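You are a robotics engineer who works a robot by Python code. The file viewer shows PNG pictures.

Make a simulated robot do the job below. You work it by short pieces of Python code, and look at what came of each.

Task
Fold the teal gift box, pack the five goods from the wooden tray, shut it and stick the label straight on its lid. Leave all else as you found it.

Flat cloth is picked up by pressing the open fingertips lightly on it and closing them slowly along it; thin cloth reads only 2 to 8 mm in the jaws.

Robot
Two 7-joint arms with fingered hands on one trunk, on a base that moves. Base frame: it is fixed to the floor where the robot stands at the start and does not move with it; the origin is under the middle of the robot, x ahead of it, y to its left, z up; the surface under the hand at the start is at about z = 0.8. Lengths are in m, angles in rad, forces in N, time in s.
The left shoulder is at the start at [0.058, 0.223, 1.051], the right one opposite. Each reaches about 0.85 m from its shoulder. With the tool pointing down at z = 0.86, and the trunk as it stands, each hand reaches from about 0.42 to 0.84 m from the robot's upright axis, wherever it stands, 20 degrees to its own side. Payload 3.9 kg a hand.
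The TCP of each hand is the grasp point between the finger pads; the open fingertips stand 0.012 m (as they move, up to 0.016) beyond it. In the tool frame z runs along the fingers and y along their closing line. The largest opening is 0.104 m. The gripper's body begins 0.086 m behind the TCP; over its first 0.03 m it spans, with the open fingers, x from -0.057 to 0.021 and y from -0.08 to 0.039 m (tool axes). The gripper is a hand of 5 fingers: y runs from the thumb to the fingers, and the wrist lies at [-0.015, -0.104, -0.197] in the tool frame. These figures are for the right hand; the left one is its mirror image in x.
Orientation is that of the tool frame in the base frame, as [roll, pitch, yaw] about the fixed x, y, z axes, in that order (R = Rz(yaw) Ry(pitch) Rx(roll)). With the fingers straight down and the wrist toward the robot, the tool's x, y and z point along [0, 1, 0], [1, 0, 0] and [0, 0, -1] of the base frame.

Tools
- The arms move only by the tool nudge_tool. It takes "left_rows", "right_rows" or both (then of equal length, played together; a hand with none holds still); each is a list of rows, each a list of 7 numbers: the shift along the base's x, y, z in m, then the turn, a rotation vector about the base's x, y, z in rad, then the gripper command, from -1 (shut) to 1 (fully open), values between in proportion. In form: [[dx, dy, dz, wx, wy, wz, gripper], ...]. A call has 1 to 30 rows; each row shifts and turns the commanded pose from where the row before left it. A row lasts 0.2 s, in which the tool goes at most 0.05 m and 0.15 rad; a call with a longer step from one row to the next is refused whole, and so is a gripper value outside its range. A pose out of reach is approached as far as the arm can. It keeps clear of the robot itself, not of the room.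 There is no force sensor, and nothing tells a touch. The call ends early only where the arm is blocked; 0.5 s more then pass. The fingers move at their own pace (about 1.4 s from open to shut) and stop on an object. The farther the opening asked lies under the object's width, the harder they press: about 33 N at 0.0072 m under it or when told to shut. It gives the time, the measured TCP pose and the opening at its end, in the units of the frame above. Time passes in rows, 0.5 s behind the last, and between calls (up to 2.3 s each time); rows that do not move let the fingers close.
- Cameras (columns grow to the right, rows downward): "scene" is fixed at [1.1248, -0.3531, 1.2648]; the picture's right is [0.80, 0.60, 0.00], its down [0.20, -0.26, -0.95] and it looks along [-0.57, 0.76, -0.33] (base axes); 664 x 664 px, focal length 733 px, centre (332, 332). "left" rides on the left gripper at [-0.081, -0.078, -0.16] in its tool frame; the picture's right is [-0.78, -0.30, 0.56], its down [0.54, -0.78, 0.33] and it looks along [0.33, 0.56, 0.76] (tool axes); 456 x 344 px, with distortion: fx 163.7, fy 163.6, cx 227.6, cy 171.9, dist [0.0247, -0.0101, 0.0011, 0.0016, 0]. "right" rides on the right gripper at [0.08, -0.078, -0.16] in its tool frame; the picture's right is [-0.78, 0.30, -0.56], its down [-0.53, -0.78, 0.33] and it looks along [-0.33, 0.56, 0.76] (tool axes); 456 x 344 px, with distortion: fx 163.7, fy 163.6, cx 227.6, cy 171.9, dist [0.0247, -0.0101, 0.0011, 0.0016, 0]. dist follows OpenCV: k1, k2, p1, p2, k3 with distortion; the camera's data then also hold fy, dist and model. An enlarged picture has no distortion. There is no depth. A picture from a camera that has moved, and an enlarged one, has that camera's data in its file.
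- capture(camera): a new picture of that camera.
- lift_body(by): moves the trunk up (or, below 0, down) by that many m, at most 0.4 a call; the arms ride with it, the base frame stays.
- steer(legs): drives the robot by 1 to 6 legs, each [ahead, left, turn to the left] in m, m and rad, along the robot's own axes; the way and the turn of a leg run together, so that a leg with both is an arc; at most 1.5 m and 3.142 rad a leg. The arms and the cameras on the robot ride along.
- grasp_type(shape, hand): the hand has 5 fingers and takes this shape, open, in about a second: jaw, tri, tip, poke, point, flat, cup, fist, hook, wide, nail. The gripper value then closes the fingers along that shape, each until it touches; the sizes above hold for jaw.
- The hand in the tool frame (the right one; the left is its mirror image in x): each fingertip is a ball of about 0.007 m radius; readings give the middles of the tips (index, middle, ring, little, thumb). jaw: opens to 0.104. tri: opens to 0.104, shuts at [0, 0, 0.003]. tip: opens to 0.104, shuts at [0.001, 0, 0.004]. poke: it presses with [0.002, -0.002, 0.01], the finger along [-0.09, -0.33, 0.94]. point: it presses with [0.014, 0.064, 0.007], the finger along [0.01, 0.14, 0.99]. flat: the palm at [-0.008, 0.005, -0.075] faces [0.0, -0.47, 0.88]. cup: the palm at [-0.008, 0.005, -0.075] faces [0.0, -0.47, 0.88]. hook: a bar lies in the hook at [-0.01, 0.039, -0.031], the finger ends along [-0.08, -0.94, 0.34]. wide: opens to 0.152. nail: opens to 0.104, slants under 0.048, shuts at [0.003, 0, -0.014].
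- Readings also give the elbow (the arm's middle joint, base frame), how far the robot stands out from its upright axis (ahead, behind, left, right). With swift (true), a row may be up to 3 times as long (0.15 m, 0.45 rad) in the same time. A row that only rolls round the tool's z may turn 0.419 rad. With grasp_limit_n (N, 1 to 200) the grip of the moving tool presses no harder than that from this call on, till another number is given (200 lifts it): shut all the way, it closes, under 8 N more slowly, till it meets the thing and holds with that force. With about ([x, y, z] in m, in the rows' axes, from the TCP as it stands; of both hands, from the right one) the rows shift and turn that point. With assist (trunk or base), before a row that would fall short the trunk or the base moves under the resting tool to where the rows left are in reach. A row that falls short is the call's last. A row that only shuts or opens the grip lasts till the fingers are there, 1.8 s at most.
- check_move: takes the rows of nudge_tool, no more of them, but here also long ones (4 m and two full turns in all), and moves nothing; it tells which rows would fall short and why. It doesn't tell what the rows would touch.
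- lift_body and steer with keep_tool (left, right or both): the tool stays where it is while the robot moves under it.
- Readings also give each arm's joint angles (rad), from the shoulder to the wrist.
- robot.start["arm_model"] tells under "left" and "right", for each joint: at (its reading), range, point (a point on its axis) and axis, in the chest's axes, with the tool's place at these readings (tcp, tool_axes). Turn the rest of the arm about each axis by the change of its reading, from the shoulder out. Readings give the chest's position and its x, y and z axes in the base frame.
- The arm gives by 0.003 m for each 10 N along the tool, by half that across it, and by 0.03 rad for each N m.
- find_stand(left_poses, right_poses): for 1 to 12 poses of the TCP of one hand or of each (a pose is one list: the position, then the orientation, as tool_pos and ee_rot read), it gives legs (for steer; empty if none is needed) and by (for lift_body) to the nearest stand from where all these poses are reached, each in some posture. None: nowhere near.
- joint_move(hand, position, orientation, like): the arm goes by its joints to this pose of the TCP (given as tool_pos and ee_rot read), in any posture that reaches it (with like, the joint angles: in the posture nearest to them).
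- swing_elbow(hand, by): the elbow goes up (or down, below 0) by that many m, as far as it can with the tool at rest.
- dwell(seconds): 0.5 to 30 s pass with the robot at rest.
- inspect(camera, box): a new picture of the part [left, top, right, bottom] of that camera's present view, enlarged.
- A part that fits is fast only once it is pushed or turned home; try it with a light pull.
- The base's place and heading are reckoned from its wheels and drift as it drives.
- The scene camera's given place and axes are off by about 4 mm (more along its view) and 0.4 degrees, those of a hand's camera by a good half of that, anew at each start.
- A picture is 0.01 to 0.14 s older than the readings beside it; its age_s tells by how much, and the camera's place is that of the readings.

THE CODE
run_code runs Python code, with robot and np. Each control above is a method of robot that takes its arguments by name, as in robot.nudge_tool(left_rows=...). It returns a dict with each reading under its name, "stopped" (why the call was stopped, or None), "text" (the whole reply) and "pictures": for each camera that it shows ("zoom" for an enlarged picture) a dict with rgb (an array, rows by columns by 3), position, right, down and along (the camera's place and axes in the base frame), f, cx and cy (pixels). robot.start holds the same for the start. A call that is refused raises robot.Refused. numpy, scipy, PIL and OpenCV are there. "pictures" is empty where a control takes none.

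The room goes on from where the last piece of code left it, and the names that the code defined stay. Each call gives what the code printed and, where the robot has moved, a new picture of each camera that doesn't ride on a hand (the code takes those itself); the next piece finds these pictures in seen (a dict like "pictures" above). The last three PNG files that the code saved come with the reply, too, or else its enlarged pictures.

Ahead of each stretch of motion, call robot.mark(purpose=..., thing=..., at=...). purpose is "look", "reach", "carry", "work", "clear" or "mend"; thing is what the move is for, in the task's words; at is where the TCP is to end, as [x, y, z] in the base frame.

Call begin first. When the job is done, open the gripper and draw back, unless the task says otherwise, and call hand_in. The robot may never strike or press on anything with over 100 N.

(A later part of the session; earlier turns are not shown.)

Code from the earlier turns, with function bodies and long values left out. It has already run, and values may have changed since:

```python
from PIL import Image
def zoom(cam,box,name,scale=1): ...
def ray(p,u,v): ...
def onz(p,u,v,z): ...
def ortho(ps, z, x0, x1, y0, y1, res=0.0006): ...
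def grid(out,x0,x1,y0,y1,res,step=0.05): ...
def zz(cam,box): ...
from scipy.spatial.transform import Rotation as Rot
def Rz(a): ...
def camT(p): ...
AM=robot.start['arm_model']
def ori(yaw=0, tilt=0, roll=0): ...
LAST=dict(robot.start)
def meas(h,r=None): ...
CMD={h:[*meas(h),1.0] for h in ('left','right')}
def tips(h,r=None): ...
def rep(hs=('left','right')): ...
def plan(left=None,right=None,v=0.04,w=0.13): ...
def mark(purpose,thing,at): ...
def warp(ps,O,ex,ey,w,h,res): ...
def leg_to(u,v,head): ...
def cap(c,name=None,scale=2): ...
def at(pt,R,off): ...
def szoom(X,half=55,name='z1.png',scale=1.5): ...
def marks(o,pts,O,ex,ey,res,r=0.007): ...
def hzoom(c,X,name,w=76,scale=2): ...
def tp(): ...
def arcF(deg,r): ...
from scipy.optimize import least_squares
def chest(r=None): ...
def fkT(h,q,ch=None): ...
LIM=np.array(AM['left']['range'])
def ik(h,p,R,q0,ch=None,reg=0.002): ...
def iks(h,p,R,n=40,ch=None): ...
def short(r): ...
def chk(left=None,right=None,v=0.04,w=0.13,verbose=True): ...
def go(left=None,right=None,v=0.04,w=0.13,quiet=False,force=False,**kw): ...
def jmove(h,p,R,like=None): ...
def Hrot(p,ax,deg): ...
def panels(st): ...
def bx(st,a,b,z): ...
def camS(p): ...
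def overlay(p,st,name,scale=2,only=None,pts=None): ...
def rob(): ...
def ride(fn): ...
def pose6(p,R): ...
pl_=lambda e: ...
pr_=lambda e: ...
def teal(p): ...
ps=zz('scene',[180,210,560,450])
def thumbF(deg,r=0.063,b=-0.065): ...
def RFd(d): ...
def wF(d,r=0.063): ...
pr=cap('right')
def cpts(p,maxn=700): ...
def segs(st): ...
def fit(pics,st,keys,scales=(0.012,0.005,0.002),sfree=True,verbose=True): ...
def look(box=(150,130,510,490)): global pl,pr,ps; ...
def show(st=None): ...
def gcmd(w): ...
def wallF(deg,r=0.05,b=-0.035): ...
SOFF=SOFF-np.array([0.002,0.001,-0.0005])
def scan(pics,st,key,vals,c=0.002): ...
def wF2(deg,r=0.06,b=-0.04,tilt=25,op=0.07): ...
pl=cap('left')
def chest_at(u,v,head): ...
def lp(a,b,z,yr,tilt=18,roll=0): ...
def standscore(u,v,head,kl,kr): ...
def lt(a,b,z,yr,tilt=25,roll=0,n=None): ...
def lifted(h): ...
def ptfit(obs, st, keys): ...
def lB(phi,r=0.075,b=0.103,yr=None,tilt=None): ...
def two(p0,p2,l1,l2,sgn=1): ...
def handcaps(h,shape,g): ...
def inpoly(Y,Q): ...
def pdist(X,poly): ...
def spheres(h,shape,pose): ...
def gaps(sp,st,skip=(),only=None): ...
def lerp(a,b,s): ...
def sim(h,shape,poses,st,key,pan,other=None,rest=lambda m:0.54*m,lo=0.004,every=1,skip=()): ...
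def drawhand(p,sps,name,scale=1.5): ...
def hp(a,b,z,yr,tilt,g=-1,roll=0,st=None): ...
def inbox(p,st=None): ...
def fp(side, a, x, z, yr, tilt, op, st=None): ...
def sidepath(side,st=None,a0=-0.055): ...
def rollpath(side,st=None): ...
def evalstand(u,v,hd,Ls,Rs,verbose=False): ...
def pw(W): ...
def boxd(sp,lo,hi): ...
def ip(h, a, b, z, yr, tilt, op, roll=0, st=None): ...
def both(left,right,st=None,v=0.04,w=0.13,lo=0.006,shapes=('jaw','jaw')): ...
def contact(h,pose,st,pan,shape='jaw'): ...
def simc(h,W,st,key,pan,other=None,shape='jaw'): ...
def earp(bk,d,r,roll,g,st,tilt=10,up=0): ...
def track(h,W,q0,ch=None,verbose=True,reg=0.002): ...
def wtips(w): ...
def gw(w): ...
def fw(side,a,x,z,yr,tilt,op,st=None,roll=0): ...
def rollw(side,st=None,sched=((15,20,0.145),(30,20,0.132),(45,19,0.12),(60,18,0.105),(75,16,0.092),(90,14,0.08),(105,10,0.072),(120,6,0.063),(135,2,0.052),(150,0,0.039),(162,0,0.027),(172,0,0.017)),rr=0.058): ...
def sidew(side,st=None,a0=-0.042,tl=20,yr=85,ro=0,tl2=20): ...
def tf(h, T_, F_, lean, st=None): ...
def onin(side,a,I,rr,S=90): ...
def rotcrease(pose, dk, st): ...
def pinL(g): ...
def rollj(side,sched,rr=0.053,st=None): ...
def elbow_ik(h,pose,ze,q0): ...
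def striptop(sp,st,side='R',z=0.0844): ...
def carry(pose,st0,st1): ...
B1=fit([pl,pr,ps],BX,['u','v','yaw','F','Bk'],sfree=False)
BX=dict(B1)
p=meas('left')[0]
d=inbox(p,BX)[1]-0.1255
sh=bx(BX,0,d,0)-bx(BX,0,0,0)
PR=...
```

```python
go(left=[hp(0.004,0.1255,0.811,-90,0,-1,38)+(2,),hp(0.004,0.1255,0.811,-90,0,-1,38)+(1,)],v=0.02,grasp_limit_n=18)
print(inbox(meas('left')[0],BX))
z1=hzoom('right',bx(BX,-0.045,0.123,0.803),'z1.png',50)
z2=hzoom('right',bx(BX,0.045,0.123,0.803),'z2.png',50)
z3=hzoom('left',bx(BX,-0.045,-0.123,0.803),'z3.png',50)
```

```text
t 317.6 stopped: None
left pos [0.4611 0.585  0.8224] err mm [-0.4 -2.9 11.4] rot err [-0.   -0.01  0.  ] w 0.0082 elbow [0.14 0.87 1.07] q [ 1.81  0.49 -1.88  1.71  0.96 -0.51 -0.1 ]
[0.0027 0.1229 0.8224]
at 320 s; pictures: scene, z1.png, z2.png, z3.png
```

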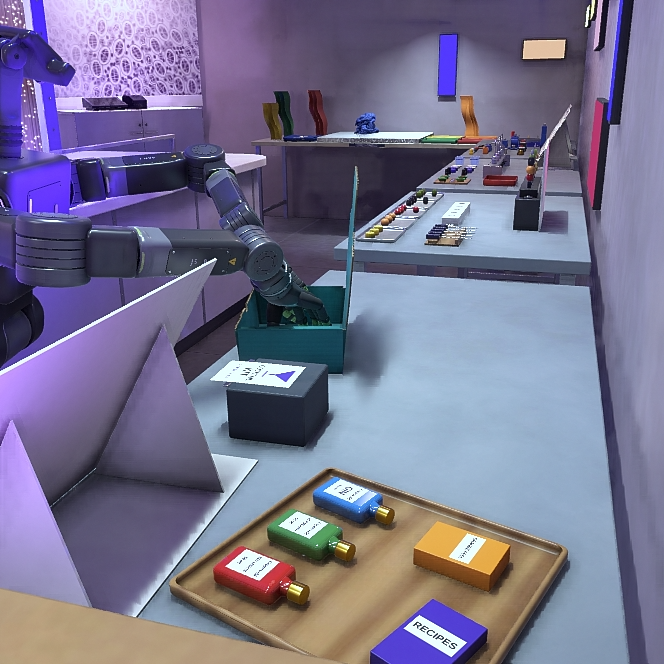

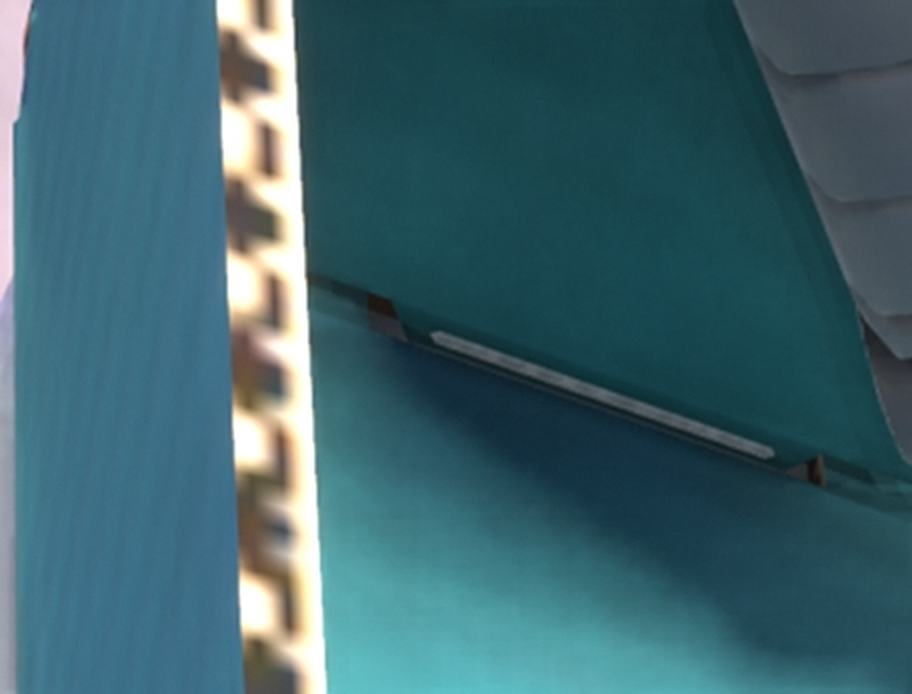

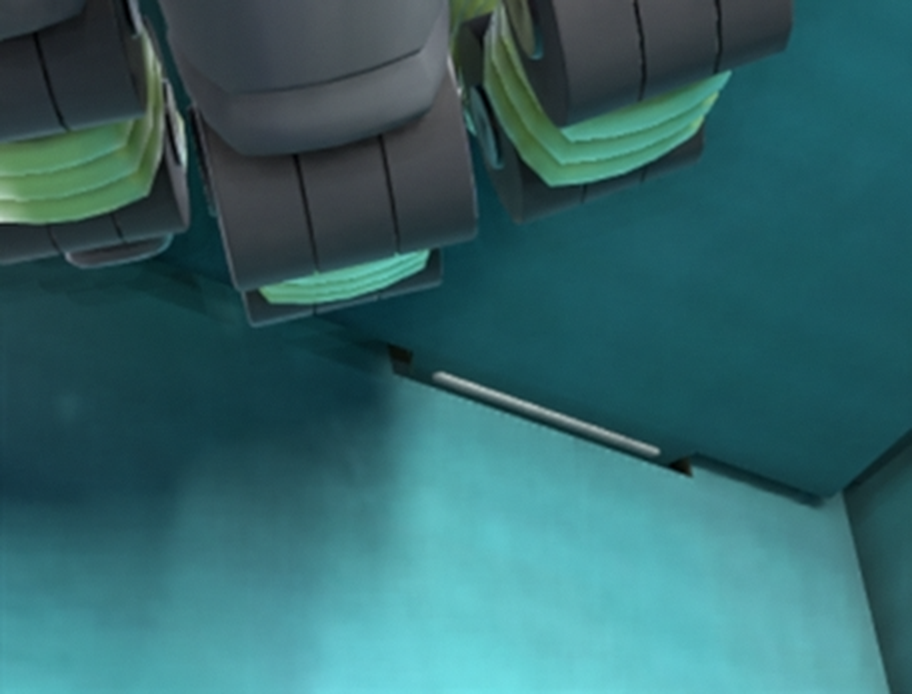

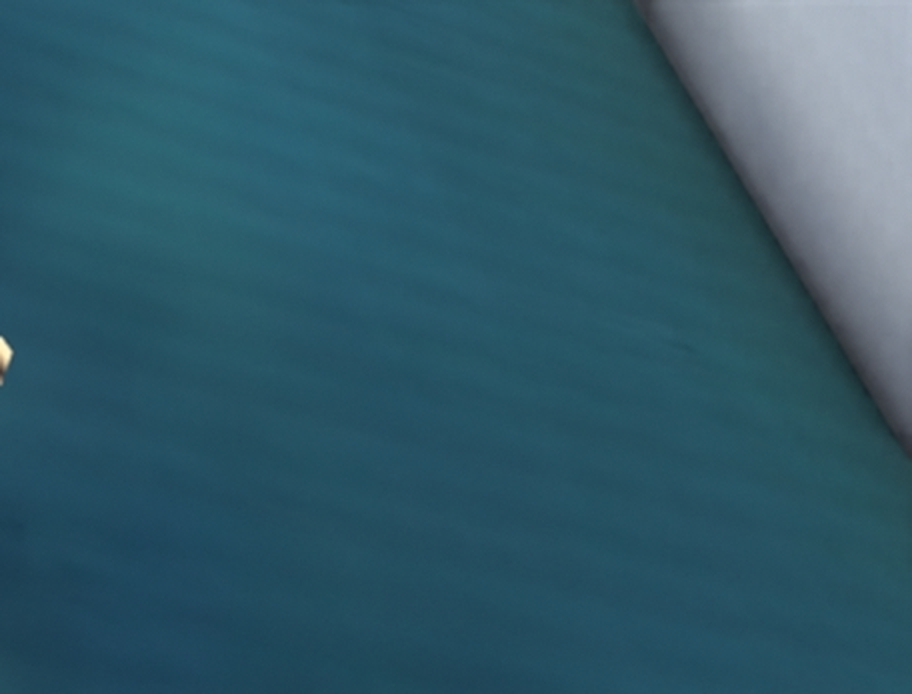

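```python
q=camS(z1)
def fl(q,x,y,z=0.8031): 
    o,d=ray(q,x/2,y/2); return inbox(o+d*(z-o[2])/d[2],BX)
for x,y in ((368,328),(368,293),(823,487),(823,455),(435,338),(770,453),(310,275),(870,478)): print((x,y),fl(q,x,y)[:2].round(4))
o,d=ray(q,300,200); print('elev',np.degrees(np.arcsin(-d[2])),inbox(o,BX))
zz_=hzoom('right',bx(BX,-0.06,0.123,0.803),'z1.png',28)
```

```text
(368, 328) [-0.0526  0.1221]
(368, 293) [-0.0523  0.1254]
(823, 487) [-0.0177  0.1206]
(823, 455) [-0.0173  0.1239]
(435, 338) [-0.0478  0.1232]
(770, 453) [-0.0219  0.1223]
(310, 275) [-0.0564  0.1253]
(870, 478) [-0.0134  0.1231]
elev 40.21308707089922 [-0.1153 -0.0609  0.972 ]
at 322 s; pictures: z1.png
```

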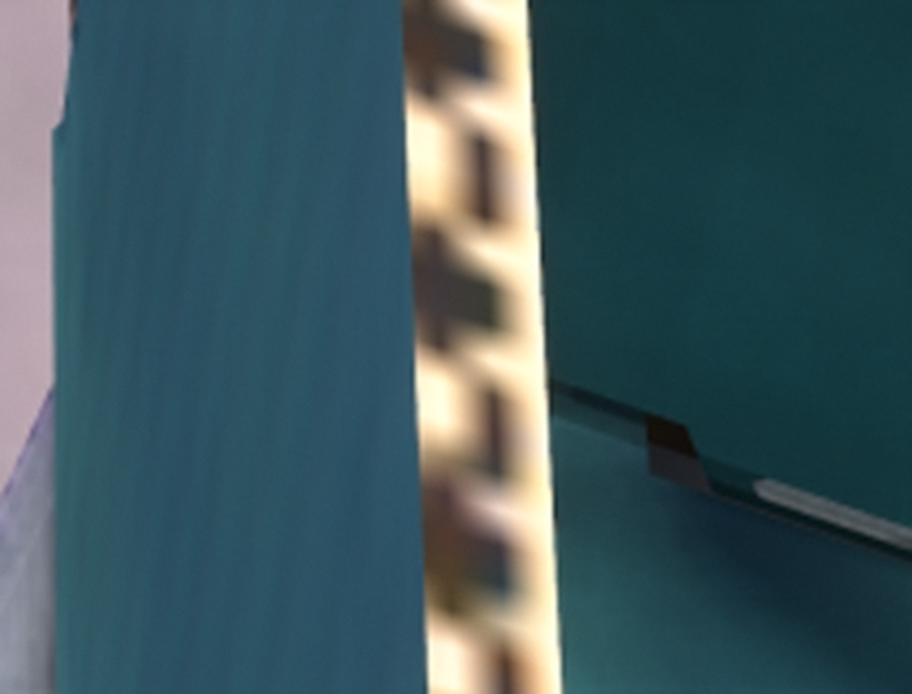

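```python
look(); B1=fit([pl,pr,ps],{**BX,'u':BX['u']+0.005},['u','v','yaw'],sfree=False)
z1=hzoom('left',bx(B1,-0.06,0.125,0.886),'z1.png',120)
z2=hzoom('right',bx(B1,-0.06,0.125,0.886),'z2.png',110)
overlay(pl,B1,'z3.png')
```

```text
{'u': 0.5008, 'v': 0.4732, 'yaw': 16.7} inliers [0.63, 0.5, 0.49] scene off [ 0.1 -0.  -0.1]
at 327 s; pictures: z1.png, z2.png, z3.png
```

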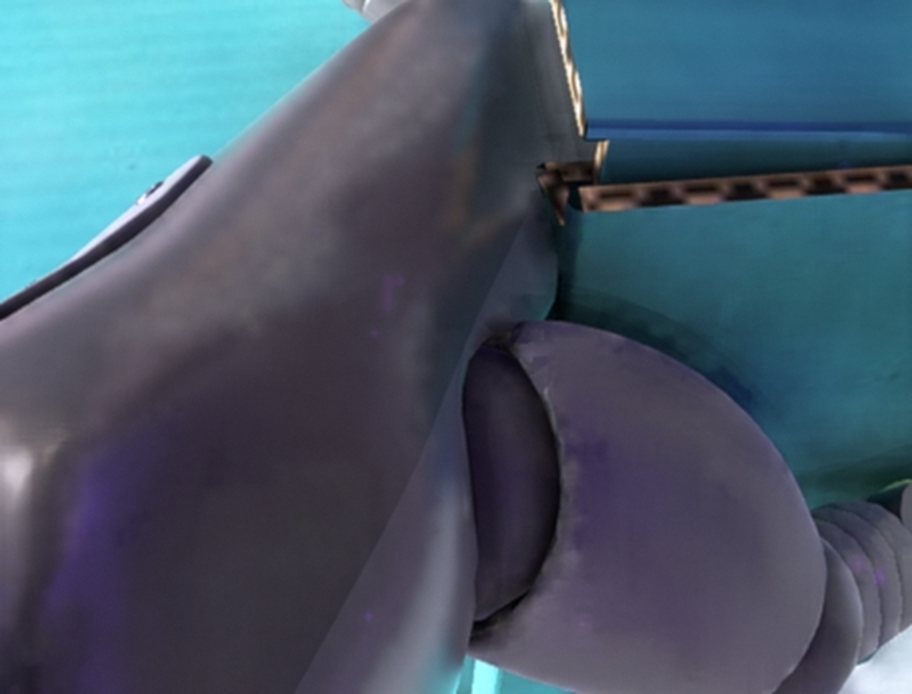

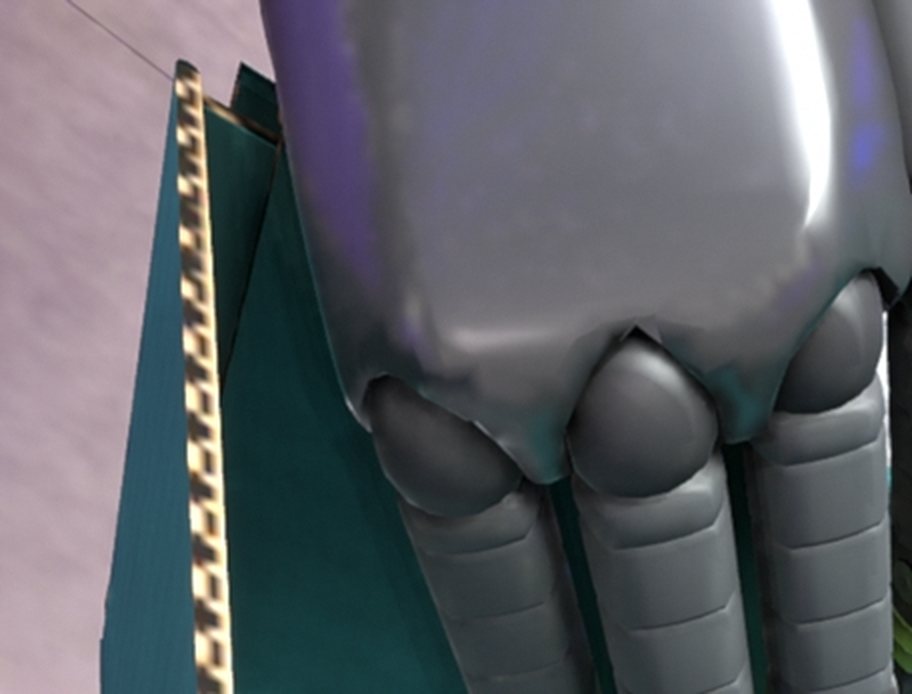

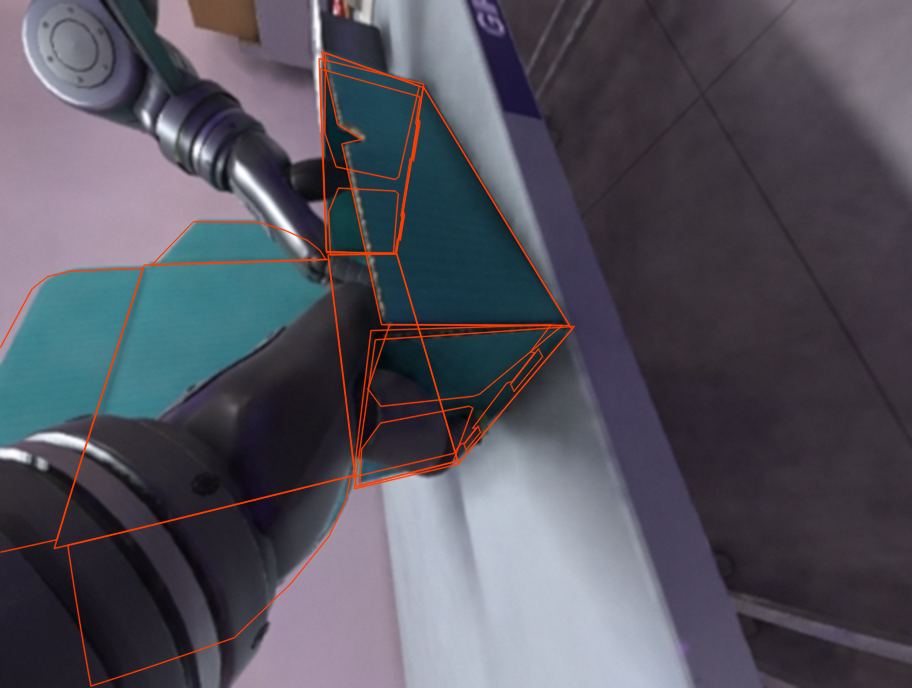

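```python
p,R_,g=CMD['left']
go(left=[(p+[0,0,-0.004],R_,-1,2)],v=0.02)
print(inbox(meas('left')[0],BX))
z1=hzoom('right',bx(BX,-0.045,0.123,0.803),'z1.png',50)
z2=hzoom('right',bx(BX,0.045,0.123,0.803),'z2.png',50)
```

```text
t 329.9 stopped: None
left pos [0.4597 0.5857 0.8215] err mm [-1.7 -2.2 14.5] rot err [-0.004 -0.003  0.007] w 0.0093 elbow [0.13 0.87 1.07] q [ 1.8   0.49 -1.88  1.71  0.96 -0.52 -0.1 ]
[0.0017 0.124  0.8215]
at 331 s; pictures: scene, z1.png, z2.png
```

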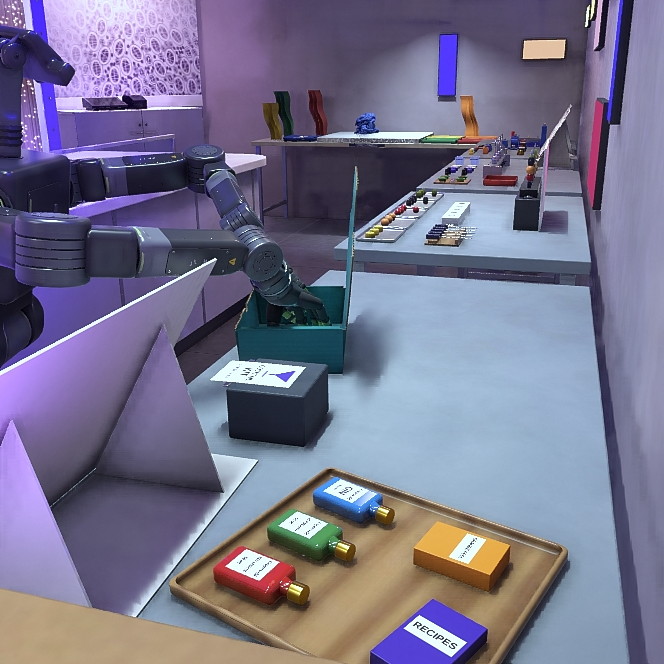

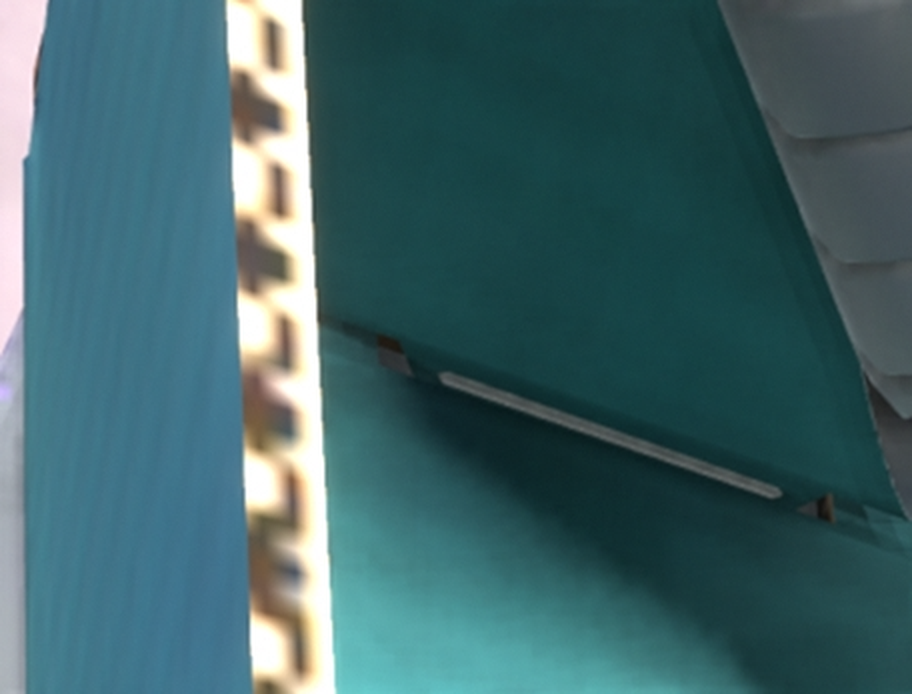

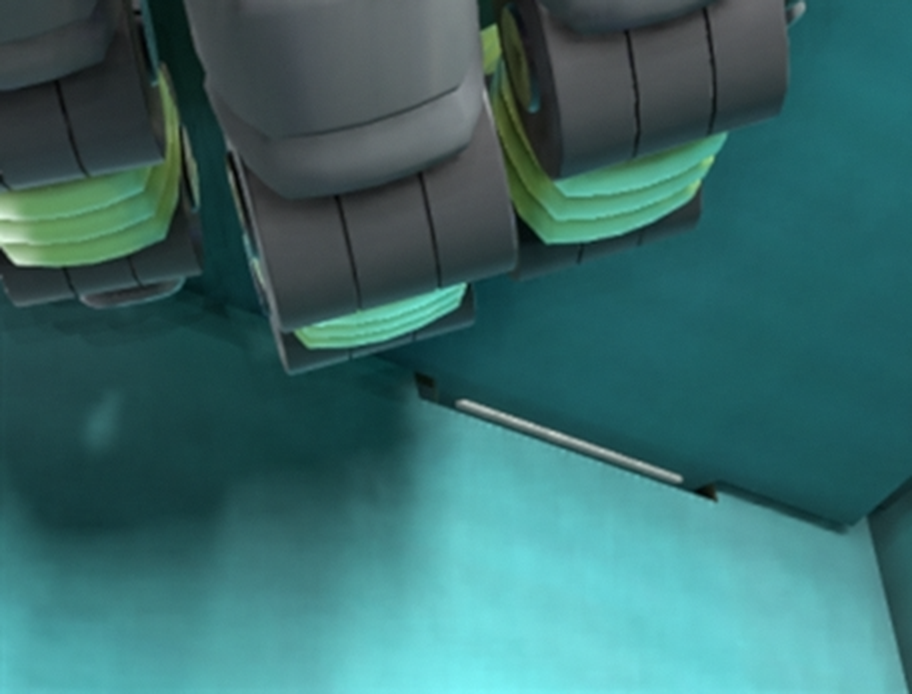

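```python
g1=zoom('scene',[200,460,410,670-6],'z1.png',1.5) if False else zoom('scene',[200,454,410,664],'z1.png',1.5)
g2=zoom('scene',[360,484,540,664],'z2.png',1.5)
gs=zz('scene',(160,244,580,664))
```

```text
at 335 s; pictures: z1.png, z2.png
```

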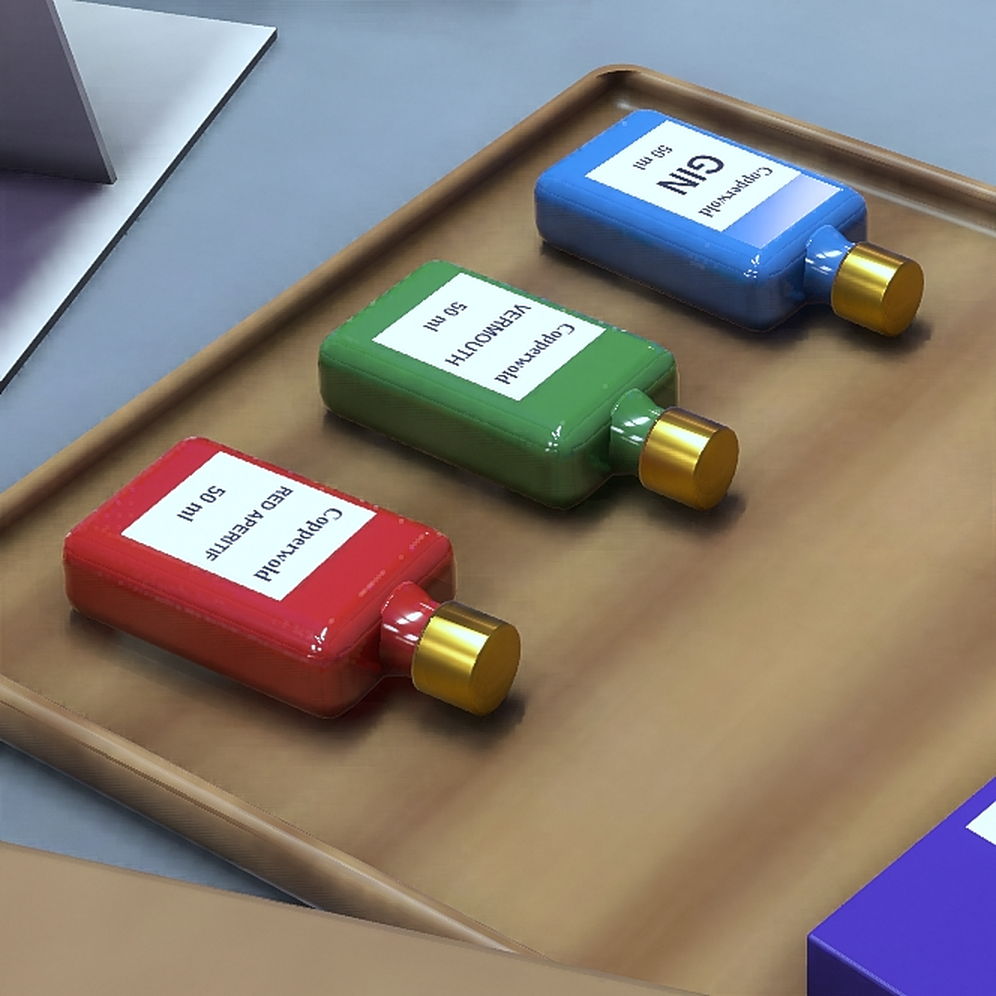

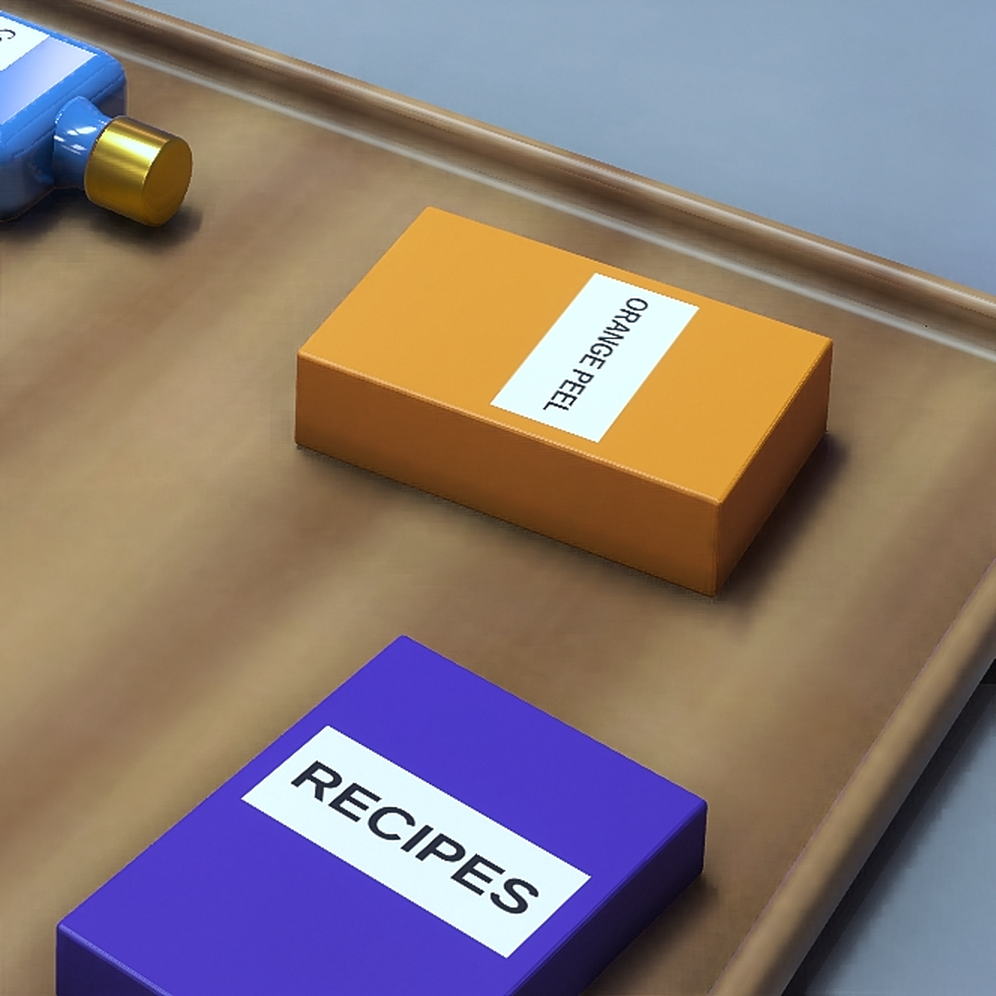

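```python
print(SOFF)
q1,q2=camS(g1),camS(g2)
def oz(q,x,y,z): return onz(q,x/1.5,y/1.5,z)
ZF=0.806
def hgt(q,bot,topp):
    b=oz(q,*bot,ZF); o,d=ray(q,topp[0]/1.5,topp[1]/1.5); t=((b-o)[:2]@d[:2])/(d[:2]@d[:2]); return (o+d*t)[2]-ZF
ho=np.mean([hgt(q2,(296,444),(297,353)),hgt(q2,(714,596),(721,504)),hgt(q2,(826,429),(832,341))]); hpu=hgt(q2,(703,872),(708,802)); print('h',ho,hpu)
ang=lambda d:np.degrees(np.arctan2(d[1],d[0]))
O=np.array([oz(q2,*c,ZF+ho) for c in ((428,207),(832,341),(721,504),(297,353))]); print('orange',O.mean(0).round(4),[round(np.linalg.norm(O[i]-O[i-1]),4) for i in range(4)],[round(ang(O[i]-O[i-1]),1) for i in range(4)])
P_=np.array([oz(q2,*c,ZF+hpu) for c in ((57,925),(403,635),(708,802))]); print('purple',((P_[0]+P_[2])/2).round(4),[round(np.linalg.norm(P_[i]-P_[i-1]),4) for i in (1,2)],[round(ang(P_[i]-P_[i-1]),1) for i in (1,2)])
for hb in (0.022,0.024):
  for n,lab,cp in (('red',((219,450),(376,514),(279,599),(123,533)),(494,668)),('green',((460,272),(606,330),(517,400),(372,339)),(717,468)),('blue',((668,119),(803,172),(720,230),(585,177)),(904,298))):
    L=np.array([oz(q1,*c,ZF+hb) for c in lab]); c=oz(q1,*cp,ZF+hb/2); m=L.mean(0); ax=(L[1]-L[0]+L[2]-L[3]); ax/=np.linalg.norm(ax)
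    print(hb,n,m.round(4),[round(np.linalg.norm(L[i]-L[i-1]),4) for i in range(4)],round(ang(ax),1),'cap along',round((c-m)@ax,4),'side',round(np.cross(ax,c-m)[2],4))
o=ortho([q1],ZF+0.022,0.60,0.85,-0.25,0.03,0.0003); Image.fromarray(grid(o,0.60,0.85,-0.25,0.03,0.0003,0.02)).save('z1.png')
o=ortho([camS(gs)],ZF+0.01,0.55,1.02,-0.35,0.12,0.0005); Image.fromarray(grid(o,0.55,1.02,-0.35,0.12,0.0005,0.05)).save('z2.png')
```

```text
[0.004  0.007  0.0005]
h 0.01892277387483876 0.013374530257148298
orange [ 0.8753 -0.0943  0.8249] [np.float64(0.0546), np.float64(0.0792), np.float64(0.0544), np.float64(0.0795)] [np.float64(74.0), np.float64(-15.3), np.float64(-105.6), np.float64(164.9)]
purple [ 0.866  -0.2244  0.8194] [np.float64(0.0878), np.float64(0.0571)] [np.float64(64.1), np.float64(-25.4)]
0.022 red [ 0.6886 -0.1848  0.828 ] [np.float64(0.0317), np.float64(0.04), np.float64(0.0314), np.float64(0.0388)] -14.8 cap along 0.0584 side 0.0009
0.022 green [ 0.713  -0.1086  0.828 ] [np.float64(0.0317), np.float64(0.04), np.float64(0.0319), np.float64(0.0393)] -17.7 cap along 0.059 side 0.0013
0.022 blue [ 0.7377 -0.0321  0.828 ] [np.float64(0.0331), np.float64(0.0399), np.float64(0.0323), np.float64(0.0387)] -19.9 cap along 0.059 side 0.0002
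0.024 red [ 0.6897 -0.1872  0.83  ] [np.float64(0.0316), np.float64(0.0399), np.float64(0.0313), np.float64(0.0386)] -14.8 cap along 0.0574 side 0.0019
0.024 green [ 0.714  -0.1114  0.83  ] [np.float64(0.0316), np.float64(0.0399), np.float64(0.0317), np.float64(0.0391)] -17.7 cap along 0.0579 side 0.0025
0.024 blue [ 0.7386 -0.0352  0.83  ] [np.float64(0.033), np.float64(0.0397), np.float64(0.0321), np.float64(0.0386)] -19.9 cap along 0.0578 side 0.0016
at 335 s; pictures: z1.png, z2.png
```

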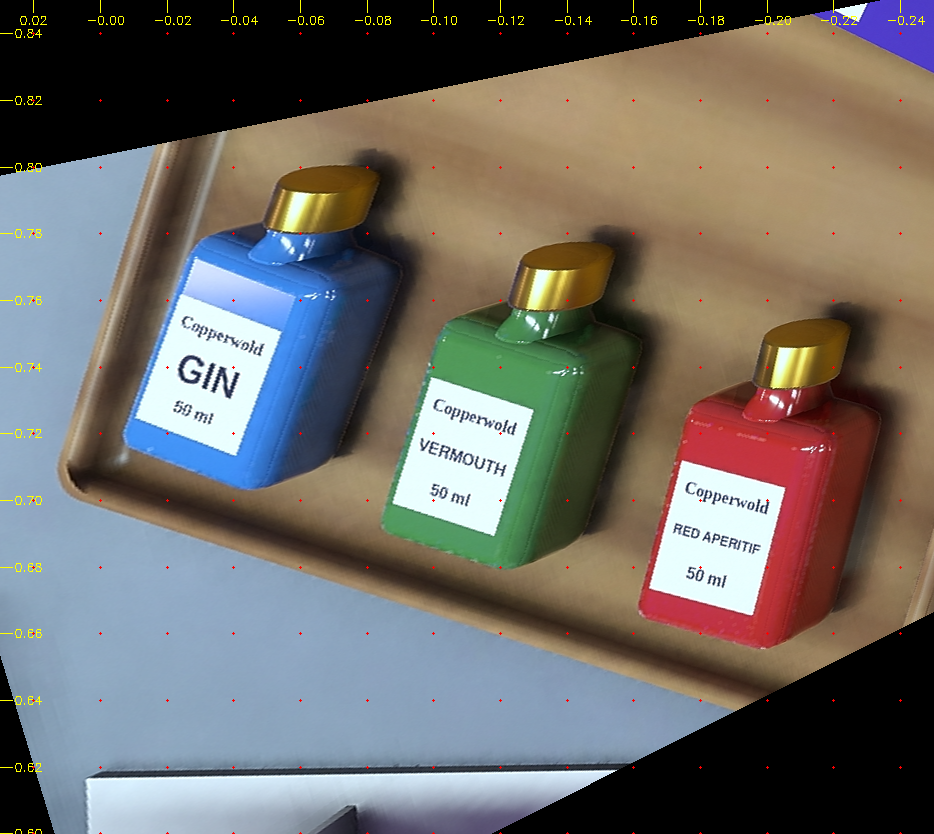

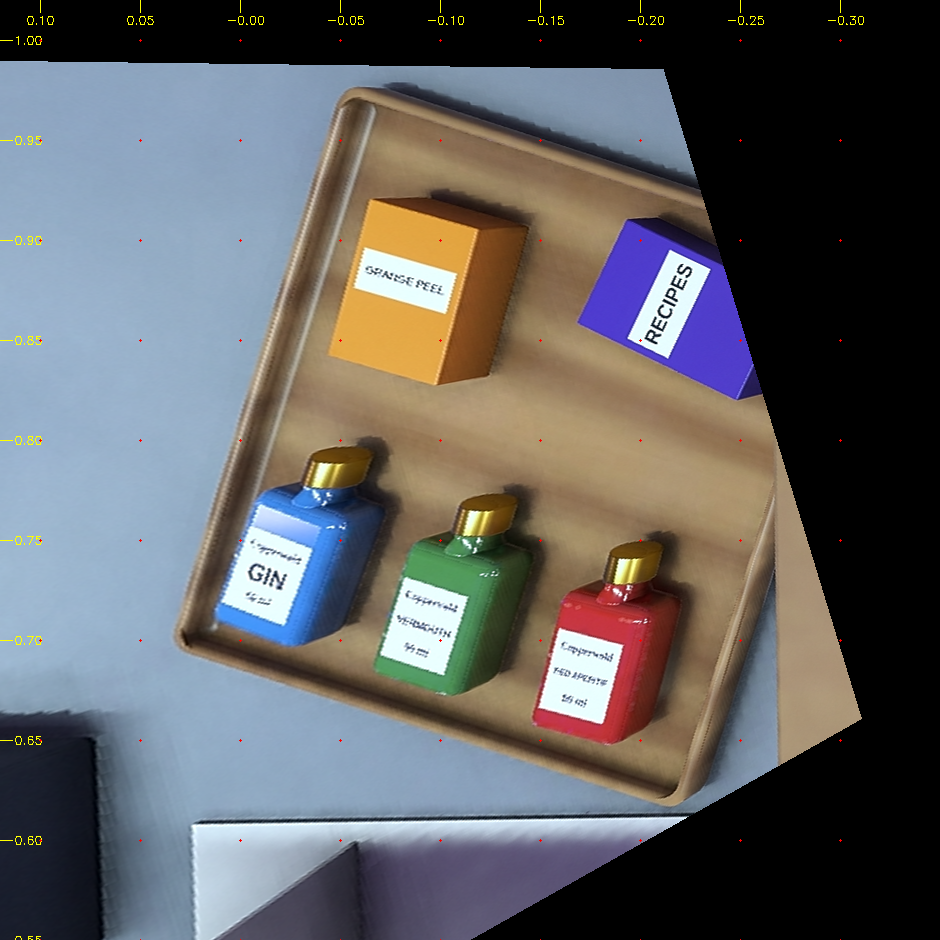

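```python
I3=np.eye(3)
for op in (0.040,0.048,0.060,0.066,0.088):
    N,X,Rr_=spheres('right','jaw',(np.zeros(3),I3,gcmd(op))); row=[]
    for h in (0.0,0.012,0.03,0.05,0.065,0.073):
        dz=np.abs(-X[:,2]-h); m=dz<Rr_; rr=np.sqrt(Rr_[m]**2-dz[m]**2)
        row.append('%d: y %d..%d x %d..%d'%(h*1000,(X[m,1]-rr).min()*1000,(X[m,1]+rr).max()*1000,(X[m,0]-rr).min()*1000,(X[m,0]+rr).max()*1000))
    print(op,' | '.join(row))
N,X,Rr_=spheres('right','jaw',(np.zeros(3),I3,gcmd(0.04)))
for n in ('t0','t1','t2','t3','tt'): print(n,X[np.array(N)==n][-1].round(3))
cp,cR,=chest(); J=fkT('right',LAST['right_joint angles'])[2]; print(np.round(J,3), rob(), cp)
```

```text
0.04 0: y -37..39 x -34..12 | 12: y -42..47 x -48..14 | 30: y -49..49 x -50..15 | 50: y -54..52 x -51..18 | 65: y -57..43 x -52..19 | 73: y -55..40 x -55..20
0.048 0: y -41..43 x -34..12 | 12: y -45..50 x -48..14 | 30: y -52..51 x -50..15 | 50: y -56..54 x -52..18 | 65: y -58..44 x -52..19 | 73: y -57..40 x -55..20
0.06 0: y -47..48 x -34..12 | 12: y -50..56 x -48..14 | 30: y -55..54 x -50..15 | 50: y -58..56 x -52..18 | 65: y -60..47 x -52..19 | 73: y -59..41 x -55..20
0.066 0: y -50..50 x -34..12 | 12: y -52..58 x -48..13 | 30: y -57..56 x -50..15 | 50: y -59..57 x -51..18 | 65: y -60..48 x -52..19 | 73: y -59..42 x -55..20
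0.088 0: y -60..61 x -34..12 | 12: y -61..68 x -46..13 | 30: y -63..61 x -50..15 | 50: y -62..57 x -50..18 | 65: y -61..53 x -52..19 | 73: y -61..44 x -55..20
t0 [0.006 0.027 0.004]
t1 [-0.011  0.027  0.004]
t2 [-0.027  0.028  0.   ]
t3 [-0.042  0.028 -0.015]
tt [ 0.    -0.028  0.003]
[[-0.018  0.294  1.055]
 [ 0.     0.227  1.054]
 [ 0.087  0.181  1.054]
 [ 0.299  0.09   1.052]
 [ 0.371  0.156  1.038]
 [ 0.491  0.32   1.008]
 [ 0.501  0.353  0.965]] (np.float64(-0.11169951857175066), np.float64(0.43195346688137504), np.float64(14.950425502980217)) [-0.09561972  0.43461432  1.0606    ]
at 335 s; pictures: none, as the robot has not moved
```

```python
c1=zoom('scene',[0,230,300,530],'z1.png',1.5)
c2=hzoom('left',np.array([0.5,-0.05,0.98]),'z2.png',120)
print(AM['right']['point'][:2], chest())
```

```text
[[0.039, -0.1558, 0.0002], [0.039, -0.2253, 0.0]] (array([-0.09561972,  0.43461432,  1.0606    ]), array([[ 9.52915496e-01, -2.61089030e-01,  1.54599789e-01],
       [ 2.57726516e-01,  9.65313218e-01,  4.17410516e-02],
       [-1.60100000e-01,  1.00000000e-04,  9.87100000e-01]]))
at 338 s; pictures: z1.png, z2.png
```

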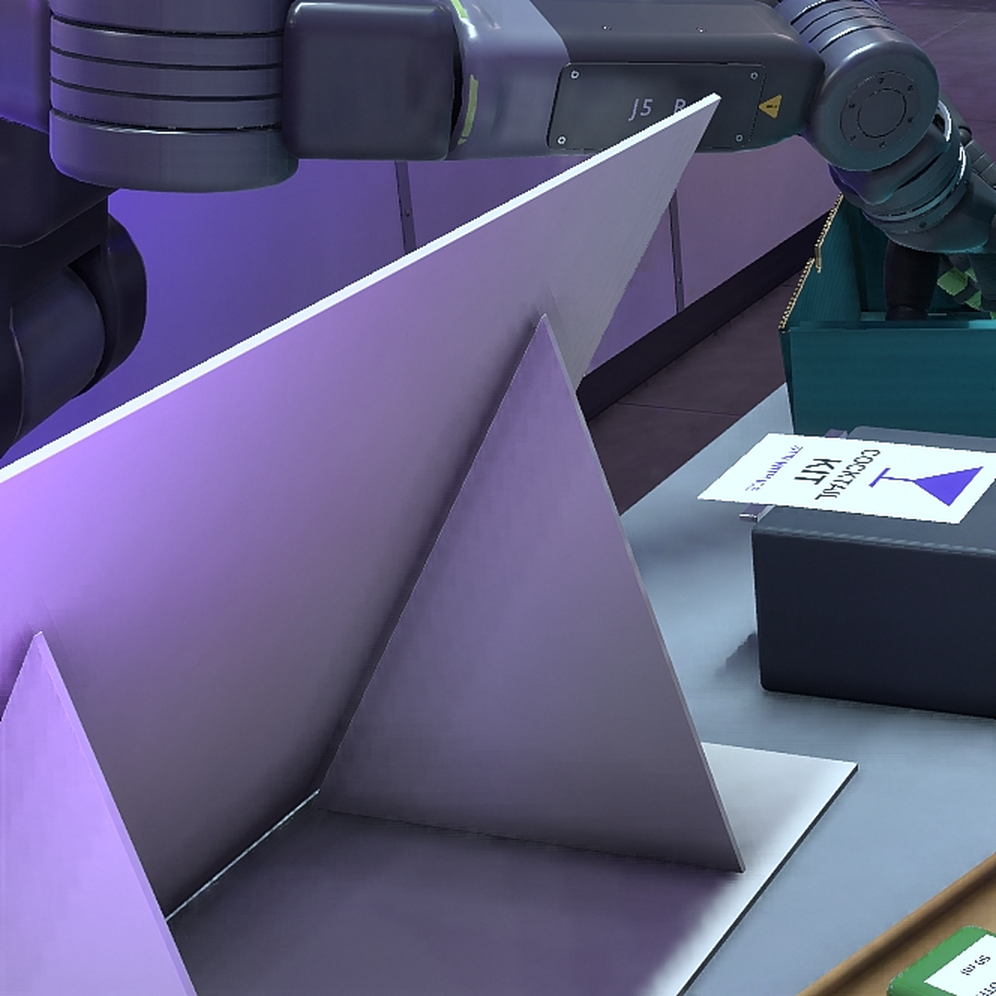

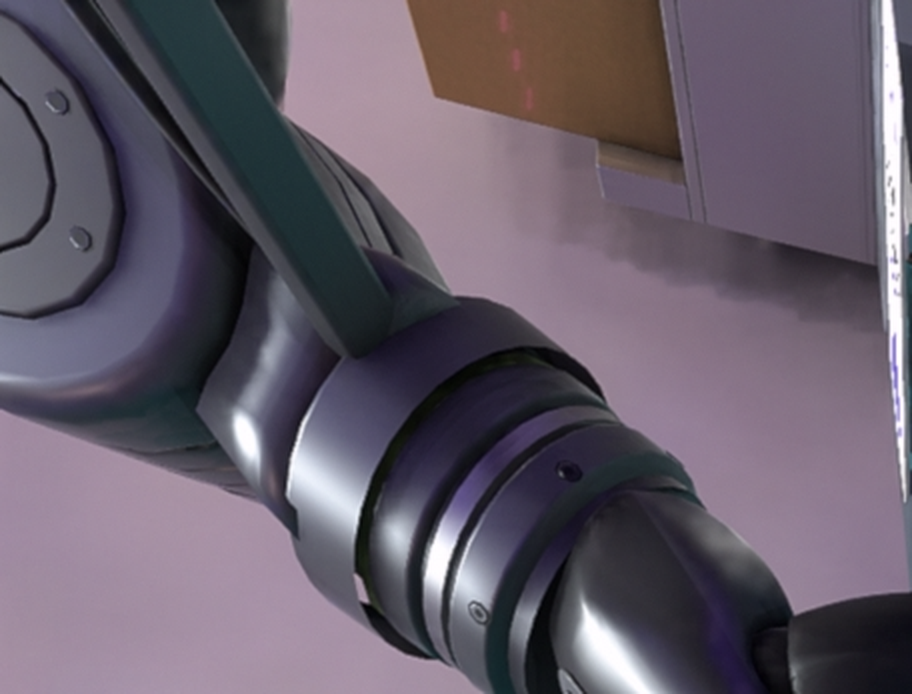

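```python
q=camS(c1)
pc=oz(q,857,766,0.803); sf=oz(q,742,871,0.803); ff=oz(q,320,800,0.803); print(pc.round(3),sf.round(3),ff.round(3))
def onv(q,x,y,v):
    o,d=ray(q,x/1.5,y/1.5); return o+d*(v-o[1])/d[1]
print('apex',onv(q,543,313,sf[1]).round(3))
for v in (pc[1],0.035,0.05): print('corner',onv(q,718,96,v).round(3))
ap=onv(q,543,313,sf[1]); print('slope',np.degrees(np.arctan2(ap[2]-ff[2],ap[0]-ff[0])))
o,d=ray(q,40/1.5,632/1.5); t=(ap[2]-o[2])/d[2]; print('apex2',(o+d*t).round(3))
o,d=ray(q,0,472/1.5); print([(o+d*(z-o[2])/d[2]).round(3) for z in (1.04,1.06,1.08)])
```

```text
[0.599 0.044 0.803] [ 0.589 -0.038  0.803] [ 0.417 -0.039  0.803]
apex [ 0.527 -0.038  1.006]
corner [0.555 0.044 1.064]
corner [0.56  0.035 1.066]
corner [0.552 0.05  1.062]
slope 61.46832012658113
apex2 [ 0.532 -0.29   1.006]
[array([ 0.515, -0.276,  1.04 ]), array([ 0.552, -0.316,  1.06 ]), array([ 0.589, -0.356,  1.08 ])]
at 338 s; pictures: none, as the robot has not moved
```

```python
CARD=[np.array([[0.41,0.046,0.80],[0.556,0.046,1.066],[0.556,-0.38,1.066],[0.41,-0.38,0.80]])]+[np.array([[0.417,v,0.803],[0.589,v,0.803],[0.527,v,1.006]]) for v in (-0.038,-0.29)]
def armsp(h,q,ch=None):
    p,R_,J=fkT(h,q,ch); X=[];Rr_=[];N=[]
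    for a,b,r_,n in ((J[1],J[3],0.052,'upper'),(J[3],J[5],0.045,'fore')):
        for s in np.linspace(0,1,13): X.append(a+(b-a)*s); Rr_.append(r_); N.append(n)
    X.append(J[3]); Rr_.append(0.065); N.append('elbow')
    return np.array(N),np.array(X),np.array(Rr_)
def cat(a,b): return (np.r_[np.array(a[0]),np.array(b[0])],np.r_[a[1],b[1]],np.r_[a[2],b[2]])
def cardd(sp):
    d=np.min([pdist(sp[1],P_) for P_ in CARD],axis=0)-sp[2]-0.002; return round(d.min()*1000),str(sp[0][d.argmin()])
def chest_up(u,v,hd,z=1.27,ahead=0.0): 
    R_=Rz(np.radians(hd)); return np.array([u,v,z])+R_@[ahead,0,0],R_
def ik_el(h,pose,ze,q0,ch):
    def f(q):
        a,Ra,J=fkT(h,q,ch); return np.r_[a-pose[0],0.2*Rot.from_matrix(Ra@pose[1].T).as_rotvec(),0.03*(J[3][2]-ze),0.0005*(q-q0)]
    s=least_squares(f,np.clip(q0,LIM[:,0]+0.05,LIM[:,1]-0.05),bounds=(LIM[:,0]+0.04,LIM[:,1]-0.04)); return s.x,np.linalg.norm(f(s.x)[:6])
GD={'blue':(0.7377,-0.0321,-19.9),'green':(0.713,-0.1086,-17.7),'red':(0.6886,-0.1848,-14.8),'orange':(0.8753,-0.0943,-15.3),'purple':(0.866,-0.2244,-25.7)}
def pickpose(n,flip=False,z=None,roll=0):
    u,v,y=GD[n]
    if n in('blue','green','red'):
        R_=ori(y+(-90 if flip else 90),0,roll); off=0.016 if flip else -0.002; return (np.array([u+off*np.cos(np.radians(y)),v+off*np.sin(np.radians(y)),z or ZF+0.018]),R_,gcmd(0.056))
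    R_=ori(y,0,0); return (np.array([u,v,z or ZF+(0.014 if n=='orange' else 0.0125)])+R_[:,0]*0.006,R_,gcmd(0.1 if n=='orange' else 0.075))
QR0=np.array(LAST['right_joint angles'])
for st_ in ((0.09,0.15,45),(0.09,0.12,30),(0.09,0.17,60)):
    ch=chest_up(*st_); print(st_,'shoulder',fkT('right',QR0,ch)[2][1].round(3))
    for n,fl_ in (('blue',0),('red',0),('red',1),('orange',0),('purple',0)):
        w_=pickpose(n,fl_)
        for ze in (1.16,1.24):
            q,e=ik_el('right',w_,ze,QR0,ch); print(' ',n,fl_,q.round(2),round(e,3),fkT('right',q,ch)[2][3].round(2),cardd(armsp('right',q,ch)),cardd(spheres('right','jaw',w_)))
```

```text
(0.09, 0.15, 45) shoulder [0.277 0.018 1.27 ]
  blue 0 [-0.55  1.19  0.18  1.3   2.02 -0.75 -1.22] 0.0 [ 0.46 -0.23  1.16] (-9, 'fore') (67, 'cam')
  blue 0 [-0.28  1.51 -0.55  1.3   2.82 -0.52 -1.66] 0.0 [ 0.51 -0.21  1.24] (39, 'fore') (67, 'cam')
  red 0 [ 1.67  1.84 -2.53  1.19  2.82 -0.79 -1.96] 0.014 [ 0.45 -0.26  1.25] (7, 'fore') (28, 'cam')
  red 0 [ 1.67  1.84 -2.53  1.19  2.82 -0.79 -1.96] 0.014 [ 0.45 -0.26  1.25] (8, 'fore') (28, 'cam')
  red 1 [ 1.48  1.41 -2.53  1.6   1.05 -1.2  -2.96] 0.074 [ 0.55 -0.17  1.25] (8, 'fore') (93, 'f3')
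  red 1 [ 1.48  1.41 -2.53  1.6   1.05 -1.2  -2.96] 0.074 [ 0.55 -0.17  1.25] (8, 'fore') (93, 'f3')
  orange 0 [ 0.25  1.26 -0.69  1.06  0.81 -0.66  1.17] 0.0 [ 0.53 -0.17  1.17] (23, 'fore') (165, 'wrist')
  orange 0 [ 1.34  1.29 -2.3   1.06  1.   -0.4   1.57] 0.0 [ 0.57 -0.13  1.23] (76, 'fore') (165, 'wrist')
  purple 0 [-0.07  1.28 -0.38  0.85  1.   -0.56  1.  ] 0.0 [ 0.51 -0.19  1.17] (15, 'fore') (161, 'wrist')
  purple 0 [ 1.31  1.33 -2.53  0.85  1.53 -0.21  1.29] 0.0 [ 0.56 -0.15  1.23] (70, 'fore') (161, 'wrist')
(0.09, 0.12, 30) shoulder [ 0.236 -0.056  1.27 ]
  blue 0 [ 0.74  1.15 -1.19  1.19  2.07 -0.68 -1.12] 0.0 [ 0.47 -0.25  1.16] (-5, 'fore') (67, 'cam')
  blue 0 [ 1.38  1.12 -2.19  1.19  2.82 -0.49 -1.53] 0.0 [ 0.51 -0.23  1.23] (35, 'fore') (67, 'cam')
  red 0 [ 0.01  1.27 -0.42  1.12  2.2  -0.94 -1.56] 0.0 [ 0.41 -0.31  1.16] (-30, 'fore') (28, 'cam')
  red 0 [ 1.03  1.39 -1.85  1.12  2.82 -0.77 -1.85] 0.0 [ 0.45 -0.3   1.23] (1, 'fore') (28, 'cam')
  red 1 [ 1.55  1.   -2.53  1.54  1.19 -1.23 -2.96] 0.074 [ 0.53 -0.19  1.25] (1, 'fore') (93, 'f3')
  red 1 [ 1.55  1.   -2.53  1.54  1.19 -1.23 -2.96] 0.074 [ 0.53 -0.19  1.25] (1, 'fore') (93, 'f3')
  orange 0 [ 1.05  0.9  -1.55  0.83  0.91 -0.67  1.17] 0.0 [ 0.52 -0.17  1.16] (19, 'fore') (165, 'wrist')
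  orange 0 [ 1.43  0.77 -2.53  0.83  1.38 -0.39  1.42] 0.0 [ 0.55 -0.13  1.22] (64, 'fore') (165, 'wrist')
  purple 0 [ 0.95  1.03 -1.46  0.72  1.04 -0.61  1.08] 0.0 [ 0.5  -0.21  1.16] (13, 'fore') (161, 'wrist')
  purple 0 [ 1.36  0.92 -2.53  0.72  1.62 -0.34  1.22] 0.0 [ 0.54 -0.18  1.21] (51, 'fore') (161, 'wrist')
(0.09, 0.17, 60) shoulder [0.305 0.091 1.27 ]
  blue 0 [ 2.08  2.26 -2.38  1.28  2.08 -0.85 -1.39] 0.0 [ 0.45 -0.18  1.16] (-11, 'fore') (67, 'cam')
  blue 0 [ 1.71  2.01 -2.52  1.28  2.79 -0.63 -1.77] 0.0 [ 0.5  -0.17  1.23] (34, 'fore') (67, 'cam')
  red 0 [ 0.23  1.44 -2.53  0.89  1.4   1.42  0.43] 0.0 [ 0.58 -0.07  1.21] (41, 'fore') (28, 'cam')
  red 0 [-0.06  1.47 -2.13  0.89  1.3   1.37  0.44] 0.0 [ 0.58 -0.08  1.22] (41, 'fore') (28, 'cam')
  red 1 [-1.11  1.94 -0.75  1.61  1.4  -0.3  -2.96] 0.041 [0.62 0.02 1.3 ] (50, 'fore') (93, 'f3')
  red 1 [-1.11  1.94 -0.75  1.61  1.4  -0.3  -2.96] 0.041 [0.62 0.02 1.3 ] (50, 'fore') (93, 'f3')
  orange 0 [ 1.38  1.62 -2.53  1.11  0.84 -0.22  1.82] 0.0 [ 0.58 -0.08  1.25] (92, 'fore') (165, 'wrist')
  orange 0 [ 1.38  1.63 -2.53  1.11  0.84 -0.22  1.82] 0.0 [ 0.58 -0.08  1.25] (92, 'fore') (165, 'wrist')
  purple 0 [ 0.75  1.48 -2.53  0.78  1.23  0.17  2.04] 0.0 [ 0.59 -0.06  1.23] (85, 'fore') (161, 'wrist')
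  purple 0 [ 0.75  1.48 -2.52  0.79  1.23  0.17  2.04] 0.0 [ 0.59 -0.06  1.23] (85, 'fore') (161, 'wrist')
at 338 s; pictures: none, as the robot has not moved
```

```python
import PIL.Image as _I
a=cap('left'); b=cap('right')
_I.fromarray(a['rgb']).resize((1140,860),_I.LANCZOS).save('z1.png'); _I.fromarray(b['rgb']).resize((1140,860),_I.LANCZOS).save('z2.png')
s_=zoom('scene',[0,20,360,380],'z3.png',1.5)
print(robot.start['text'][:1500] if 'text' in robot.start else robot.start.keys())
```

```text
time_s: 0.0
left_tool_pos: [0.3519, 0.4727, 0.9485]
left_ee_rot: [-3.14, 0.0, 1.571]
left_width: 0.1036
left_shape: jaw
left_fingertips: [[-0.0058, 0.058, 0.003], [0.0117, 0.0584, 0.0038], [0.0284, 0.0607, -0.0001], [0.0431, 0.0564, -0.0197], [-0.0002, -0.0588, 0.0024]]
left_joint angles: [0.003, 1.115, 0.93, 2.143, 1.342, -1.792, 0.195]
left_elbow: [0.0458, 0.5231, 0.9207]
right_tool_pos: [0.4348, 0.0338, 1.0206]
right_ee_rot: [-3.139, 0.001, 1.571]
right_width: 0.1034
right_shape: jaw
right_fingertips: [[0.0063, 0.0582, 0.0027], [-0.0102, 0.0583, 0.0045], [-0.0285, 0.0586, -0.0007], [-0.0426, 0.0569, -0.0191], [0.0005, -0.0589, 0.0016]]
right_joint angles: [1.913, 0.182, -1.182, 1.899, -1.946, 1.972, -1.595]
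right_elbow: [0.376, -0.2617, 1.1164]
trunk travel left (down, up): [-0.175, 0.216]
robot x, y, heading: [-0.0036, -0.0001, 0.003]
stands out: [0.511, 0.424, 0.592, 0.328]
chest position: [0.0202, 0.003, 1.0569]
chest axes: [[0.9859, -0.0004, -0.1675], [0.0, 1.0, -0.0022], [0.1675, 0.0021, 0.9859]]
at 342 s; pictures: z1.png, z2.png, z3.png
```

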